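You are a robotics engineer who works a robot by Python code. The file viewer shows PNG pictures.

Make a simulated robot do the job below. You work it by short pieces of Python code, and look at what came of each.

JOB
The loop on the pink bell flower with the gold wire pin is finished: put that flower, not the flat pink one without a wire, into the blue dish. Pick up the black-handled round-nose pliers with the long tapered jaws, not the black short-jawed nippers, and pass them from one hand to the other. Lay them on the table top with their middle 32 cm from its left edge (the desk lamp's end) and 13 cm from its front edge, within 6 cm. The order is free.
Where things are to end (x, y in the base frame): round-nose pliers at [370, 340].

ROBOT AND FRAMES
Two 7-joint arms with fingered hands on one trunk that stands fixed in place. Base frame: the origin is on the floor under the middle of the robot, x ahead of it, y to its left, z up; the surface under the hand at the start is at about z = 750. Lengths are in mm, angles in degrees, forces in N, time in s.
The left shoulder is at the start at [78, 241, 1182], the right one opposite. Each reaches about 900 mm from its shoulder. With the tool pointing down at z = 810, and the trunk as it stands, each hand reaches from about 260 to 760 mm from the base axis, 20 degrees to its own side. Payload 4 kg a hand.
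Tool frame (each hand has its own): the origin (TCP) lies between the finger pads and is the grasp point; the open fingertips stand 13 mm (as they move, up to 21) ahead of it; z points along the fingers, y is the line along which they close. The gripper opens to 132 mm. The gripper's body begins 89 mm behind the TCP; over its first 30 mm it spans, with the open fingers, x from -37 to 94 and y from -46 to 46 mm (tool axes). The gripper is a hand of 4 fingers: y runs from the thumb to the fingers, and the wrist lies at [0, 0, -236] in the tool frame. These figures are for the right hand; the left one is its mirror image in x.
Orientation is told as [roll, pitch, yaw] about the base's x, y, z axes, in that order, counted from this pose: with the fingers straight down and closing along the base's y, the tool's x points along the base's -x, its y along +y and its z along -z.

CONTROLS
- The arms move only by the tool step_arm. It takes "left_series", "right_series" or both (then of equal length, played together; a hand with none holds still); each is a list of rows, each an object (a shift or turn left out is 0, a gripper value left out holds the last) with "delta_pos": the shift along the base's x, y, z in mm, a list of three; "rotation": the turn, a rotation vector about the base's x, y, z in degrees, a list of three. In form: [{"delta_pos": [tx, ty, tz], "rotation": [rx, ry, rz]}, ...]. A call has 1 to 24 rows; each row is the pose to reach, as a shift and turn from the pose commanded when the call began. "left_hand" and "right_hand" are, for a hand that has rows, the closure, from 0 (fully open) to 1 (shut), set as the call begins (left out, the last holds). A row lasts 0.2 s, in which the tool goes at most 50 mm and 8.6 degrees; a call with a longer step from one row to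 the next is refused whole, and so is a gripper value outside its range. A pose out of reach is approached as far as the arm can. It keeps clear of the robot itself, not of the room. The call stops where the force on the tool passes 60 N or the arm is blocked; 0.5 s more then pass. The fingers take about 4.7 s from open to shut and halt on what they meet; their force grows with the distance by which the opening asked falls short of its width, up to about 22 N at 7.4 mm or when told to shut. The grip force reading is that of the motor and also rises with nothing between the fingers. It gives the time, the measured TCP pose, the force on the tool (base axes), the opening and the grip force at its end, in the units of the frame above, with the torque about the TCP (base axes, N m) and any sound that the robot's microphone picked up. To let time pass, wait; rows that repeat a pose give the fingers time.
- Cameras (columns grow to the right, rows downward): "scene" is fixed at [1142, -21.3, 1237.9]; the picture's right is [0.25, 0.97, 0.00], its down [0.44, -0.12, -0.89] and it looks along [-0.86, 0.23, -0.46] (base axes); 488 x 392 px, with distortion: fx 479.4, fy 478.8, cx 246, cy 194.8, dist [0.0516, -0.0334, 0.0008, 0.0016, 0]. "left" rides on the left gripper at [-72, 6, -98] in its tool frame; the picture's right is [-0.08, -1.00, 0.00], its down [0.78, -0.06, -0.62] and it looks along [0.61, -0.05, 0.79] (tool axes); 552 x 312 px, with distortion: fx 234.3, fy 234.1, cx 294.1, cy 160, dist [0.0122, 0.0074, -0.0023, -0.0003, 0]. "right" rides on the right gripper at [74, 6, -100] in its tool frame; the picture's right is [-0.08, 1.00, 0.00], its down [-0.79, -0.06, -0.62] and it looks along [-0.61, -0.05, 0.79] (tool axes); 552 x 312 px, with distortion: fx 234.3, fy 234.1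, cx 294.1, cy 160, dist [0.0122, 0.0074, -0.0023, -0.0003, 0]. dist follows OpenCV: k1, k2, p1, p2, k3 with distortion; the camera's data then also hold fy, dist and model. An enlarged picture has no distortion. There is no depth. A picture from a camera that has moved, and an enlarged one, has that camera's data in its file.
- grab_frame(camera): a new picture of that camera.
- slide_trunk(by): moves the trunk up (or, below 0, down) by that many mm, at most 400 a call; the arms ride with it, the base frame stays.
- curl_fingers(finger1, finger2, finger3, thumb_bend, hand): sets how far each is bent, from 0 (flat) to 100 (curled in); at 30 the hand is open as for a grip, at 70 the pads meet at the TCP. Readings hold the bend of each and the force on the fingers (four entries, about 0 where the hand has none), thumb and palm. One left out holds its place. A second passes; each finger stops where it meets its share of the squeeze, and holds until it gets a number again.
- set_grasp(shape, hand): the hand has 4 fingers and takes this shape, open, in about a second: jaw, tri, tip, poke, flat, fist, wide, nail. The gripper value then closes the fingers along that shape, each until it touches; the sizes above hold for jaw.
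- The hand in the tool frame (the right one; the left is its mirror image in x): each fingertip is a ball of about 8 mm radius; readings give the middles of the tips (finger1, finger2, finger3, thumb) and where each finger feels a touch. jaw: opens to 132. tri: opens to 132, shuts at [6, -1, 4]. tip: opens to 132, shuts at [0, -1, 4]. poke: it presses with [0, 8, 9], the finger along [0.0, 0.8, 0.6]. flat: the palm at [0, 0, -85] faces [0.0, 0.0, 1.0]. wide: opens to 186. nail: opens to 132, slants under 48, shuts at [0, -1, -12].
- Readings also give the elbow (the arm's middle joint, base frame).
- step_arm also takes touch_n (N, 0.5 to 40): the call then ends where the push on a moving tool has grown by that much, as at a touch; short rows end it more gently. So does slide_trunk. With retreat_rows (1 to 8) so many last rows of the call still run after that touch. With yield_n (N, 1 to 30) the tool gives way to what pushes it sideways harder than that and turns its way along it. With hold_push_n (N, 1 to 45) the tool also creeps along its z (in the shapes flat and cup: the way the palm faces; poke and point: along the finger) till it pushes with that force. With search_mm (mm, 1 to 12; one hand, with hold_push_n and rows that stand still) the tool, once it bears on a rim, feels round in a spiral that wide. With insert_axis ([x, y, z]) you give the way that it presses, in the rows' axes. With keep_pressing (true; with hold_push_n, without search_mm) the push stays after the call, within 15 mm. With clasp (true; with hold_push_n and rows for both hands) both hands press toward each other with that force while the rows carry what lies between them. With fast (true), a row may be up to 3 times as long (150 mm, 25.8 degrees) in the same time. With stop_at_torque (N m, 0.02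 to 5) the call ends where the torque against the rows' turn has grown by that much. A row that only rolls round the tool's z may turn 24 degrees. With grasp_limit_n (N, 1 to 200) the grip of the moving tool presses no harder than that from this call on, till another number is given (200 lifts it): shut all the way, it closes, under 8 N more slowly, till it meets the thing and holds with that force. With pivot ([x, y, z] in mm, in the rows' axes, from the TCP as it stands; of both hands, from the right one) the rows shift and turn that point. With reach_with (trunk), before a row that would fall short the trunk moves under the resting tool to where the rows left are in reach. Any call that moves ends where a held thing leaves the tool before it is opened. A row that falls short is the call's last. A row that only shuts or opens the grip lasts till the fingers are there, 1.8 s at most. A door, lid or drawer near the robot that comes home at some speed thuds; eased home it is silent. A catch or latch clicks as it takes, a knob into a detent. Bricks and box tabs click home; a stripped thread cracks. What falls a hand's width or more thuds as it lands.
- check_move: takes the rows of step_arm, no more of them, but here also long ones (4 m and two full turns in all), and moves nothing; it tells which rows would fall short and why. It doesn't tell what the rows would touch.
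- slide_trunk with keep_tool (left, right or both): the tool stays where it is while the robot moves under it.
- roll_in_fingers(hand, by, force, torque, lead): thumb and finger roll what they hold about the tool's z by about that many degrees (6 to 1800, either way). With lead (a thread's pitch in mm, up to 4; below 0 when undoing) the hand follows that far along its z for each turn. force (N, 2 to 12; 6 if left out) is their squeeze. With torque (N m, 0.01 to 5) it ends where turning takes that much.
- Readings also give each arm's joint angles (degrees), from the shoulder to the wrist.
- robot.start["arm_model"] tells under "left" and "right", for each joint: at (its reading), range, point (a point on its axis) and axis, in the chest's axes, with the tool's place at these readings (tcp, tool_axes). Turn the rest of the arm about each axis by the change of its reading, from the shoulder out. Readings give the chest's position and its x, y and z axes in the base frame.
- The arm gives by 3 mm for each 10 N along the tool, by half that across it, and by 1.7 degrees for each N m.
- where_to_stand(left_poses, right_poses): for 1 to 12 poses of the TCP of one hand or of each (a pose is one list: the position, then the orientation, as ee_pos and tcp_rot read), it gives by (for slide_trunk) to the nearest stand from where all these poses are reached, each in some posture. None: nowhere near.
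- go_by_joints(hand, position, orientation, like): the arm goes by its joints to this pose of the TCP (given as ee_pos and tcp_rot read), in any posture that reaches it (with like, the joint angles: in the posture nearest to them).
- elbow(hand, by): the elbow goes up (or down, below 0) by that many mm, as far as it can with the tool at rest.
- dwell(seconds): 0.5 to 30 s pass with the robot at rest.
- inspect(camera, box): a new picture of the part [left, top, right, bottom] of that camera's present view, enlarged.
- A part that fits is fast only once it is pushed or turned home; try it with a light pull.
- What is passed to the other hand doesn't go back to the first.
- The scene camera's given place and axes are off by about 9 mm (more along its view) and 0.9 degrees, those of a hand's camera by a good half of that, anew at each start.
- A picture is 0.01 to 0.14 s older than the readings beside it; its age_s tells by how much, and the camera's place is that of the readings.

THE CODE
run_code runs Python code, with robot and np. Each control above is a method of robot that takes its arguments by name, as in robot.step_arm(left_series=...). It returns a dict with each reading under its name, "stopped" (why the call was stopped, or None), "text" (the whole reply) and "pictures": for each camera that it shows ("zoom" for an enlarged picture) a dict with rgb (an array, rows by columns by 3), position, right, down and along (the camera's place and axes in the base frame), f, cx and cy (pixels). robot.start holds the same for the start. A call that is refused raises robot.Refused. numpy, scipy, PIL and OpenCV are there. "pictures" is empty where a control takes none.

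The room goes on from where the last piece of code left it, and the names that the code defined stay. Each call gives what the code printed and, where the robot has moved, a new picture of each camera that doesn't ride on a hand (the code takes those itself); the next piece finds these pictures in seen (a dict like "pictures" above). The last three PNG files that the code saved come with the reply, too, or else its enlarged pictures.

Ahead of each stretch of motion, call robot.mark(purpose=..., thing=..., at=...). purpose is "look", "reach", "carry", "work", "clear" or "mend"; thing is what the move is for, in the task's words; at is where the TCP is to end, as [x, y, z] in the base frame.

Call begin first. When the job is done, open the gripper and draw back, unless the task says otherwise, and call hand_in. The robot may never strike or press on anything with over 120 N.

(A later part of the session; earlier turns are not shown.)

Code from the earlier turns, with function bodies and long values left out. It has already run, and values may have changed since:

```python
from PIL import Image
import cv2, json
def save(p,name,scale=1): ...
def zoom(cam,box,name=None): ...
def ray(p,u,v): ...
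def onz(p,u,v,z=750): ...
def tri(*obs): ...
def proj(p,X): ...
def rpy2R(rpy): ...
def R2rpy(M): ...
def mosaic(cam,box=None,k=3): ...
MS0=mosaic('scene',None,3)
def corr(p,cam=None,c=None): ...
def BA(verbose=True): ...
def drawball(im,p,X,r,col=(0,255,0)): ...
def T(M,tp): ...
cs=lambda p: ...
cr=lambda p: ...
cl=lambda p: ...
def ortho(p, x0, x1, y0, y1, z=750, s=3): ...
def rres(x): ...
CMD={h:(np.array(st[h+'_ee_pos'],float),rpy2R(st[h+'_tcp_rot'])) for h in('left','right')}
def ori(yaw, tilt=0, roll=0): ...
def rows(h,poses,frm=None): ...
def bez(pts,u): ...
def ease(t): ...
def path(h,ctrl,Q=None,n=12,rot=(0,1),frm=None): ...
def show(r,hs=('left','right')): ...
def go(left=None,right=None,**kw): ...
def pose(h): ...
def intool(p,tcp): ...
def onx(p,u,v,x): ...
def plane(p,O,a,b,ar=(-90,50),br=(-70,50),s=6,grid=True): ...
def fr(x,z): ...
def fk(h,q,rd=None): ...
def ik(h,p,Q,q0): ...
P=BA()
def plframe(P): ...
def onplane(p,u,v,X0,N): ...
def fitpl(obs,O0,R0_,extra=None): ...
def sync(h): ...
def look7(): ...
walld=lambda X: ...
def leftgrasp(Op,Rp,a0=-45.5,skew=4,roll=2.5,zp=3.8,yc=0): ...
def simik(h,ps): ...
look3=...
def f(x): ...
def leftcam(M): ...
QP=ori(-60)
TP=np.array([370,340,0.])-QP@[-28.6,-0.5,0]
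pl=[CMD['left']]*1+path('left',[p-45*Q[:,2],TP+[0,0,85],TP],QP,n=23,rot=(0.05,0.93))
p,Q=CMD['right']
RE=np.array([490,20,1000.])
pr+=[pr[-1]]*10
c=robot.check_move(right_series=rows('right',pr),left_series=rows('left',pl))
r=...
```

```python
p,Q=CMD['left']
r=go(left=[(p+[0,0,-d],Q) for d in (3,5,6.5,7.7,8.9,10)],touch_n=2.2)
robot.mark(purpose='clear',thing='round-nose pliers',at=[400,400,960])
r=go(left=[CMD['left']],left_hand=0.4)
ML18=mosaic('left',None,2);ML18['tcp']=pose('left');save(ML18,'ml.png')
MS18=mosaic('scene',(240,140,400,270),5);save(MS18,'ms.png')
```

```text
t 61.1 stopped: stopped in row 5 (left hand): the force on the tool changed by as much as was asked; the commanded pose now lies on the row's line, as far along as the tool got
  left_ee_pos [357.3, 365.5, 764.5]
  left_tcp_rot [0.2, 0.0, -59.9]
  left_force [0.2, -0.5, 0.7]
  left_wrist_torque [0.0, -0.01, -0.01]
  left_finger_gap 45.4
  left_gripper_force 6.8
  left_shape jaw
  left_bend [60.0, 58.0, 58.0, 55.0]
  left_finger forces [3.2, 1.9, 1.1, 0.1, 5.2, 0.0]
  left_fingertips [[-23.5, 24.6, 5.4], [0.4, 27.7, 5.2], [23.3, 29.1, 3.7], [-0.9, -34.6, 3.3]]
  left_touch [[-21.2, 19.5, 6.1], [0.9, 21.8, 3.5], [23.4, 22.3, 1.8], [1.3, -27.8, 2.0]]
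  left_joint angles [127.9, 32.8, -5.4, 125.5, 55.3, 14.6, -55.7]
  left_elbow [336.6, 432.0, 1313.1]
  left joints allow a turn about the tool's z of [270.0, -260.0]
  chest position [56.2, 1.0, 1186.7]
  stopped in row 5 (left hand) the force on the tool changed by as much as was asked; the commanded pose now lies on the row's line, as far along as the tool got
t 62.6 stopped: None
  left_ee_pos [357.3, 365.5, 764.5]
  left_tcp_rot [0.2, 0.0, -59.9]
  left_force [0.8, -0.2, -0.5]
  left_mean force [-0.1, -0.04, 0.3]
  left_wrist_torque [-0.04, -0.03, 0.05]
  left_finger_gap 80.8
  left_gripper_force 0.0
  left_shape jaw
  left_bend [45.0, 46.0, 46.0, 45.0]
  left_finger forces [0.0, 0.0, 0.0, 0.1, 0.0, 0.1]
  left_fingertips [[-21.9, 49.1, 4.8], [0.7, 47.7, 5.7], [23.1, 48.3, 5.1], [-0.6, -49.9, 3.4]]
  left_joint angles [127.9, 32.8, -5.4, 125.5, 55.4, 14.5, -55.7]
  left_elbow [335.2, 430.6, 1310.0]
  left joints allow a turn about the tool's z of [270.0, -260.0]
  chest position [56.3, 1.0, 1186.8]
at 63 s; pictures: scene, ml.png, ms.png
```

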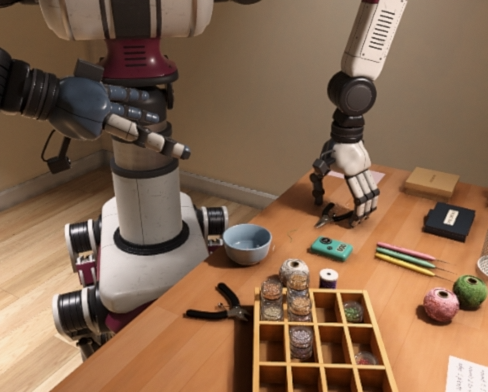

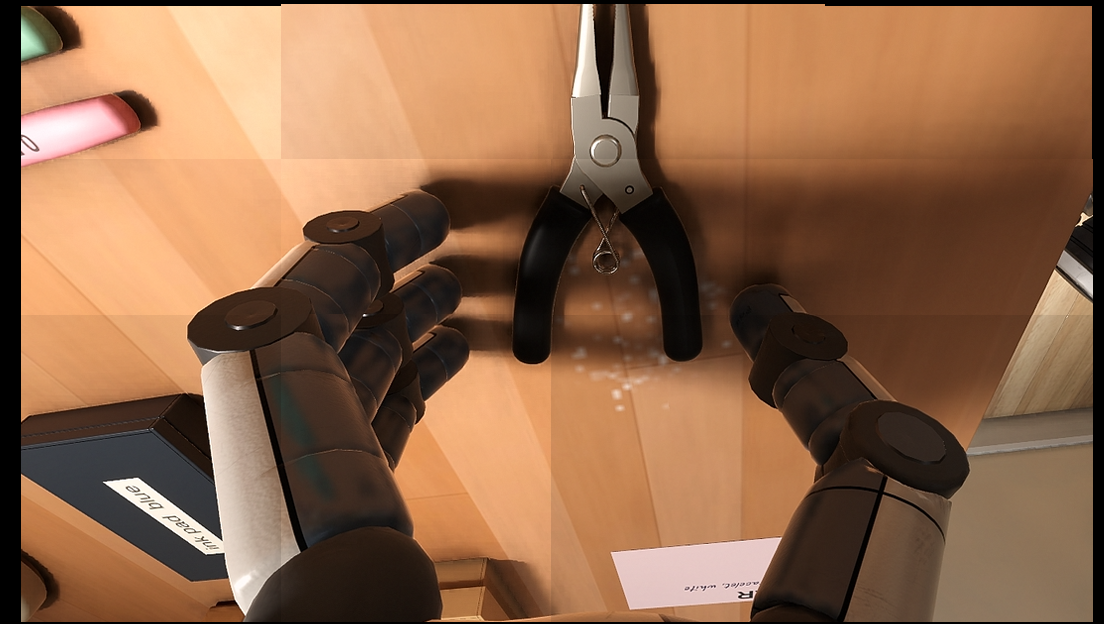

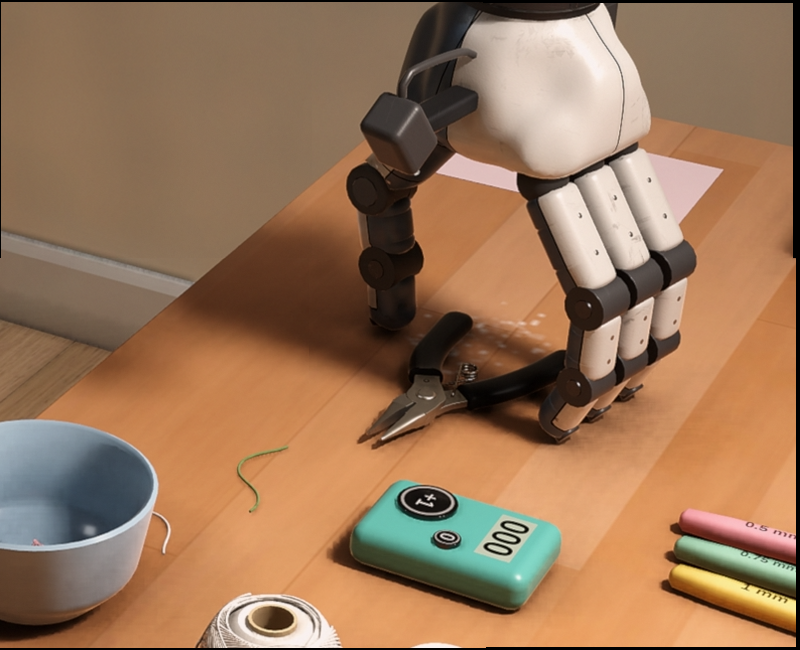

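```python
p,Q=CMD['left']
pl=path('left',[p+[0,0,100],[400,400,960]],ori(-50),n=10,rot=(0.3,1))
c=robot.check_move(left_series=rows('left',pl));print(c['text'])
if c['text'].startswith('every row'):
    r=go(left=pl,left_hand=0.0)
    MSF=mosaic('scene',None,3);save(MSF,'msf.png')
    d=np.abs(cv2.GaussianBlur(MSF['rgb'],(5,5),0).astype(int)-cv2.GaussianBlur(MS0['rgb'],(5,5),0).astype(int)).clip(0,127).astype('uint8')*2
    Image.fromarray(d[430:,300:]).save('diff.png')
    zf=zoom('scene',[215,195,355,275],'zf.png')
    c18=corr(MS18);tp=(onz(c18,368,433,754)+onz(c18,382,438,754))/2;pv=onz(c18,427,394,758)
    u=(tp-pv)[:2];u/=np.linalg.norm(u);mid=pv[:2]-18*u;print('pivot',pv,'middle',mid)
    k=P['corner'][:2];print('from left edge',(mid-k)@[.7071,-.7071],'from front edge',(mid-k)@[.7071,.7071])
```

```text
every row is in reach
left fingertips at the last pose, as now bent (base frame): [[451.0, 413.0, 955.0], [436.0, 430.0, 955.0], [421.0, 448.0, 955.0], [360.0, 367.0, 957.0]]
t 65.1 stopped: None
  left_ee_pos [398.4, 399.1, 961.0]
  left_tcp_rot [0.0, 0.1, -50.3]
  left_force [-0.3, -0.4, 0.1]
  left_wrist_torque [-0.01, 0.0, 0.0]
  left_finger_gap 131.6
  left_gripper_force 0.1
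  left_shape jaw
  left_bend [30.0, 30.0, 30.0, 29.0]
  left_finger forces [0.0, 0.2, 0.1, 0.0, 0.1, 0.0]
  left_fingertips [[-22.8, 74.2, 4.6], [-0.5, 73.1, 4.4], [23.5, 74.7, 5.0], [0.0, -76.0, 4.4]]
  left_joint angles [146.0, -9.5, -38.5, 125.1, 52.7, -38.6, -33.2]
  left_elbow [312.2, 201.0, 1432.2]
  left joints allow a turn about the tool's z of [240.0, -50.0]
  chest position [56.3, 0.9, 1187.2]
pivot [379.86 326.22 758.  ] middle [370.07 341.32]
from left edge 316.61001352223025 from front edge 132.2984399066983
at 65 s; pictures: scene, msf.png, diff.png, zf.png
```

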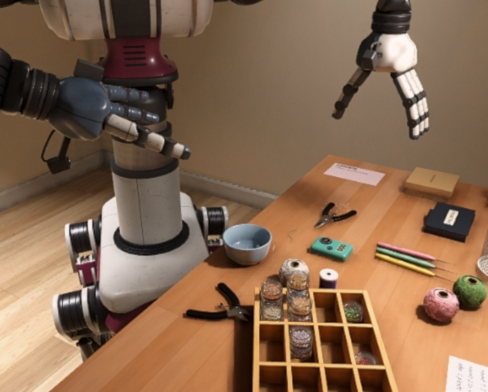

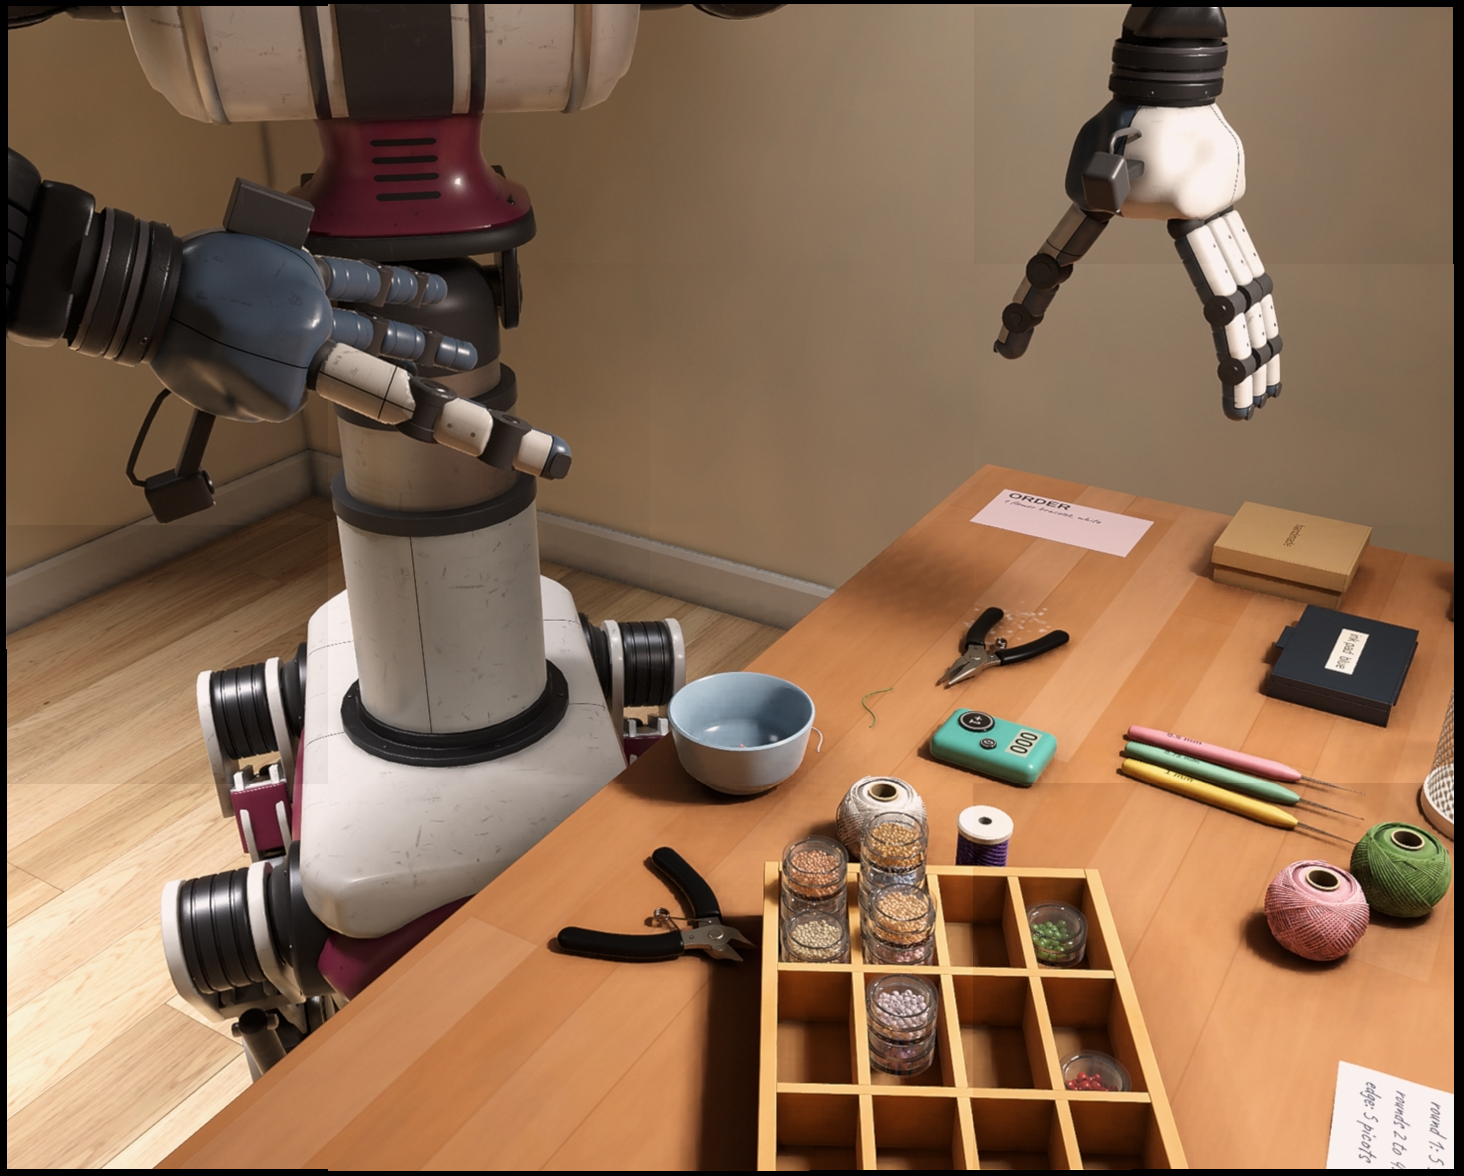

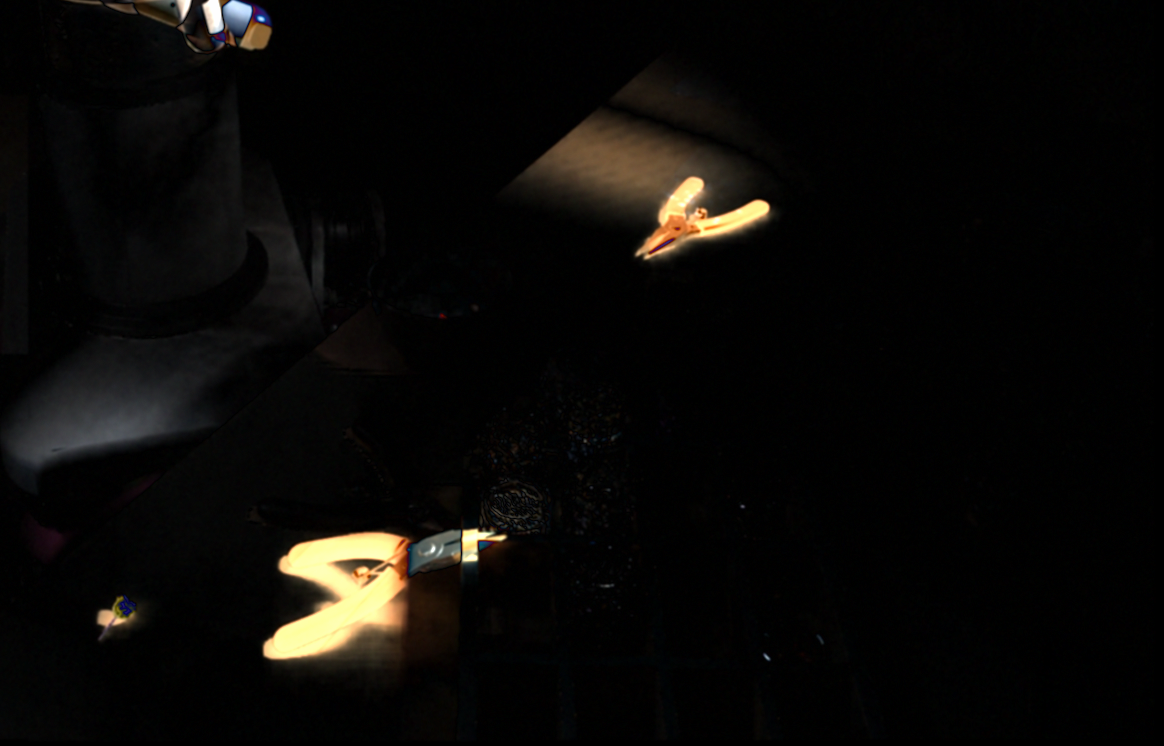

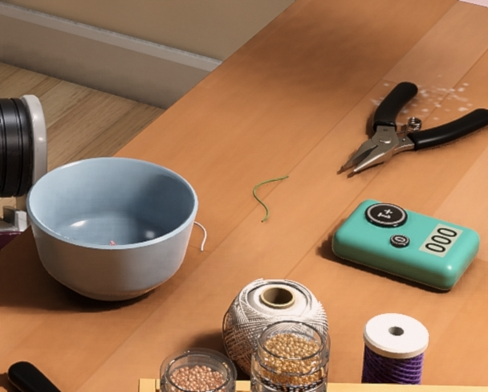

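Request:
hand_in()

```text
Handed in.
```

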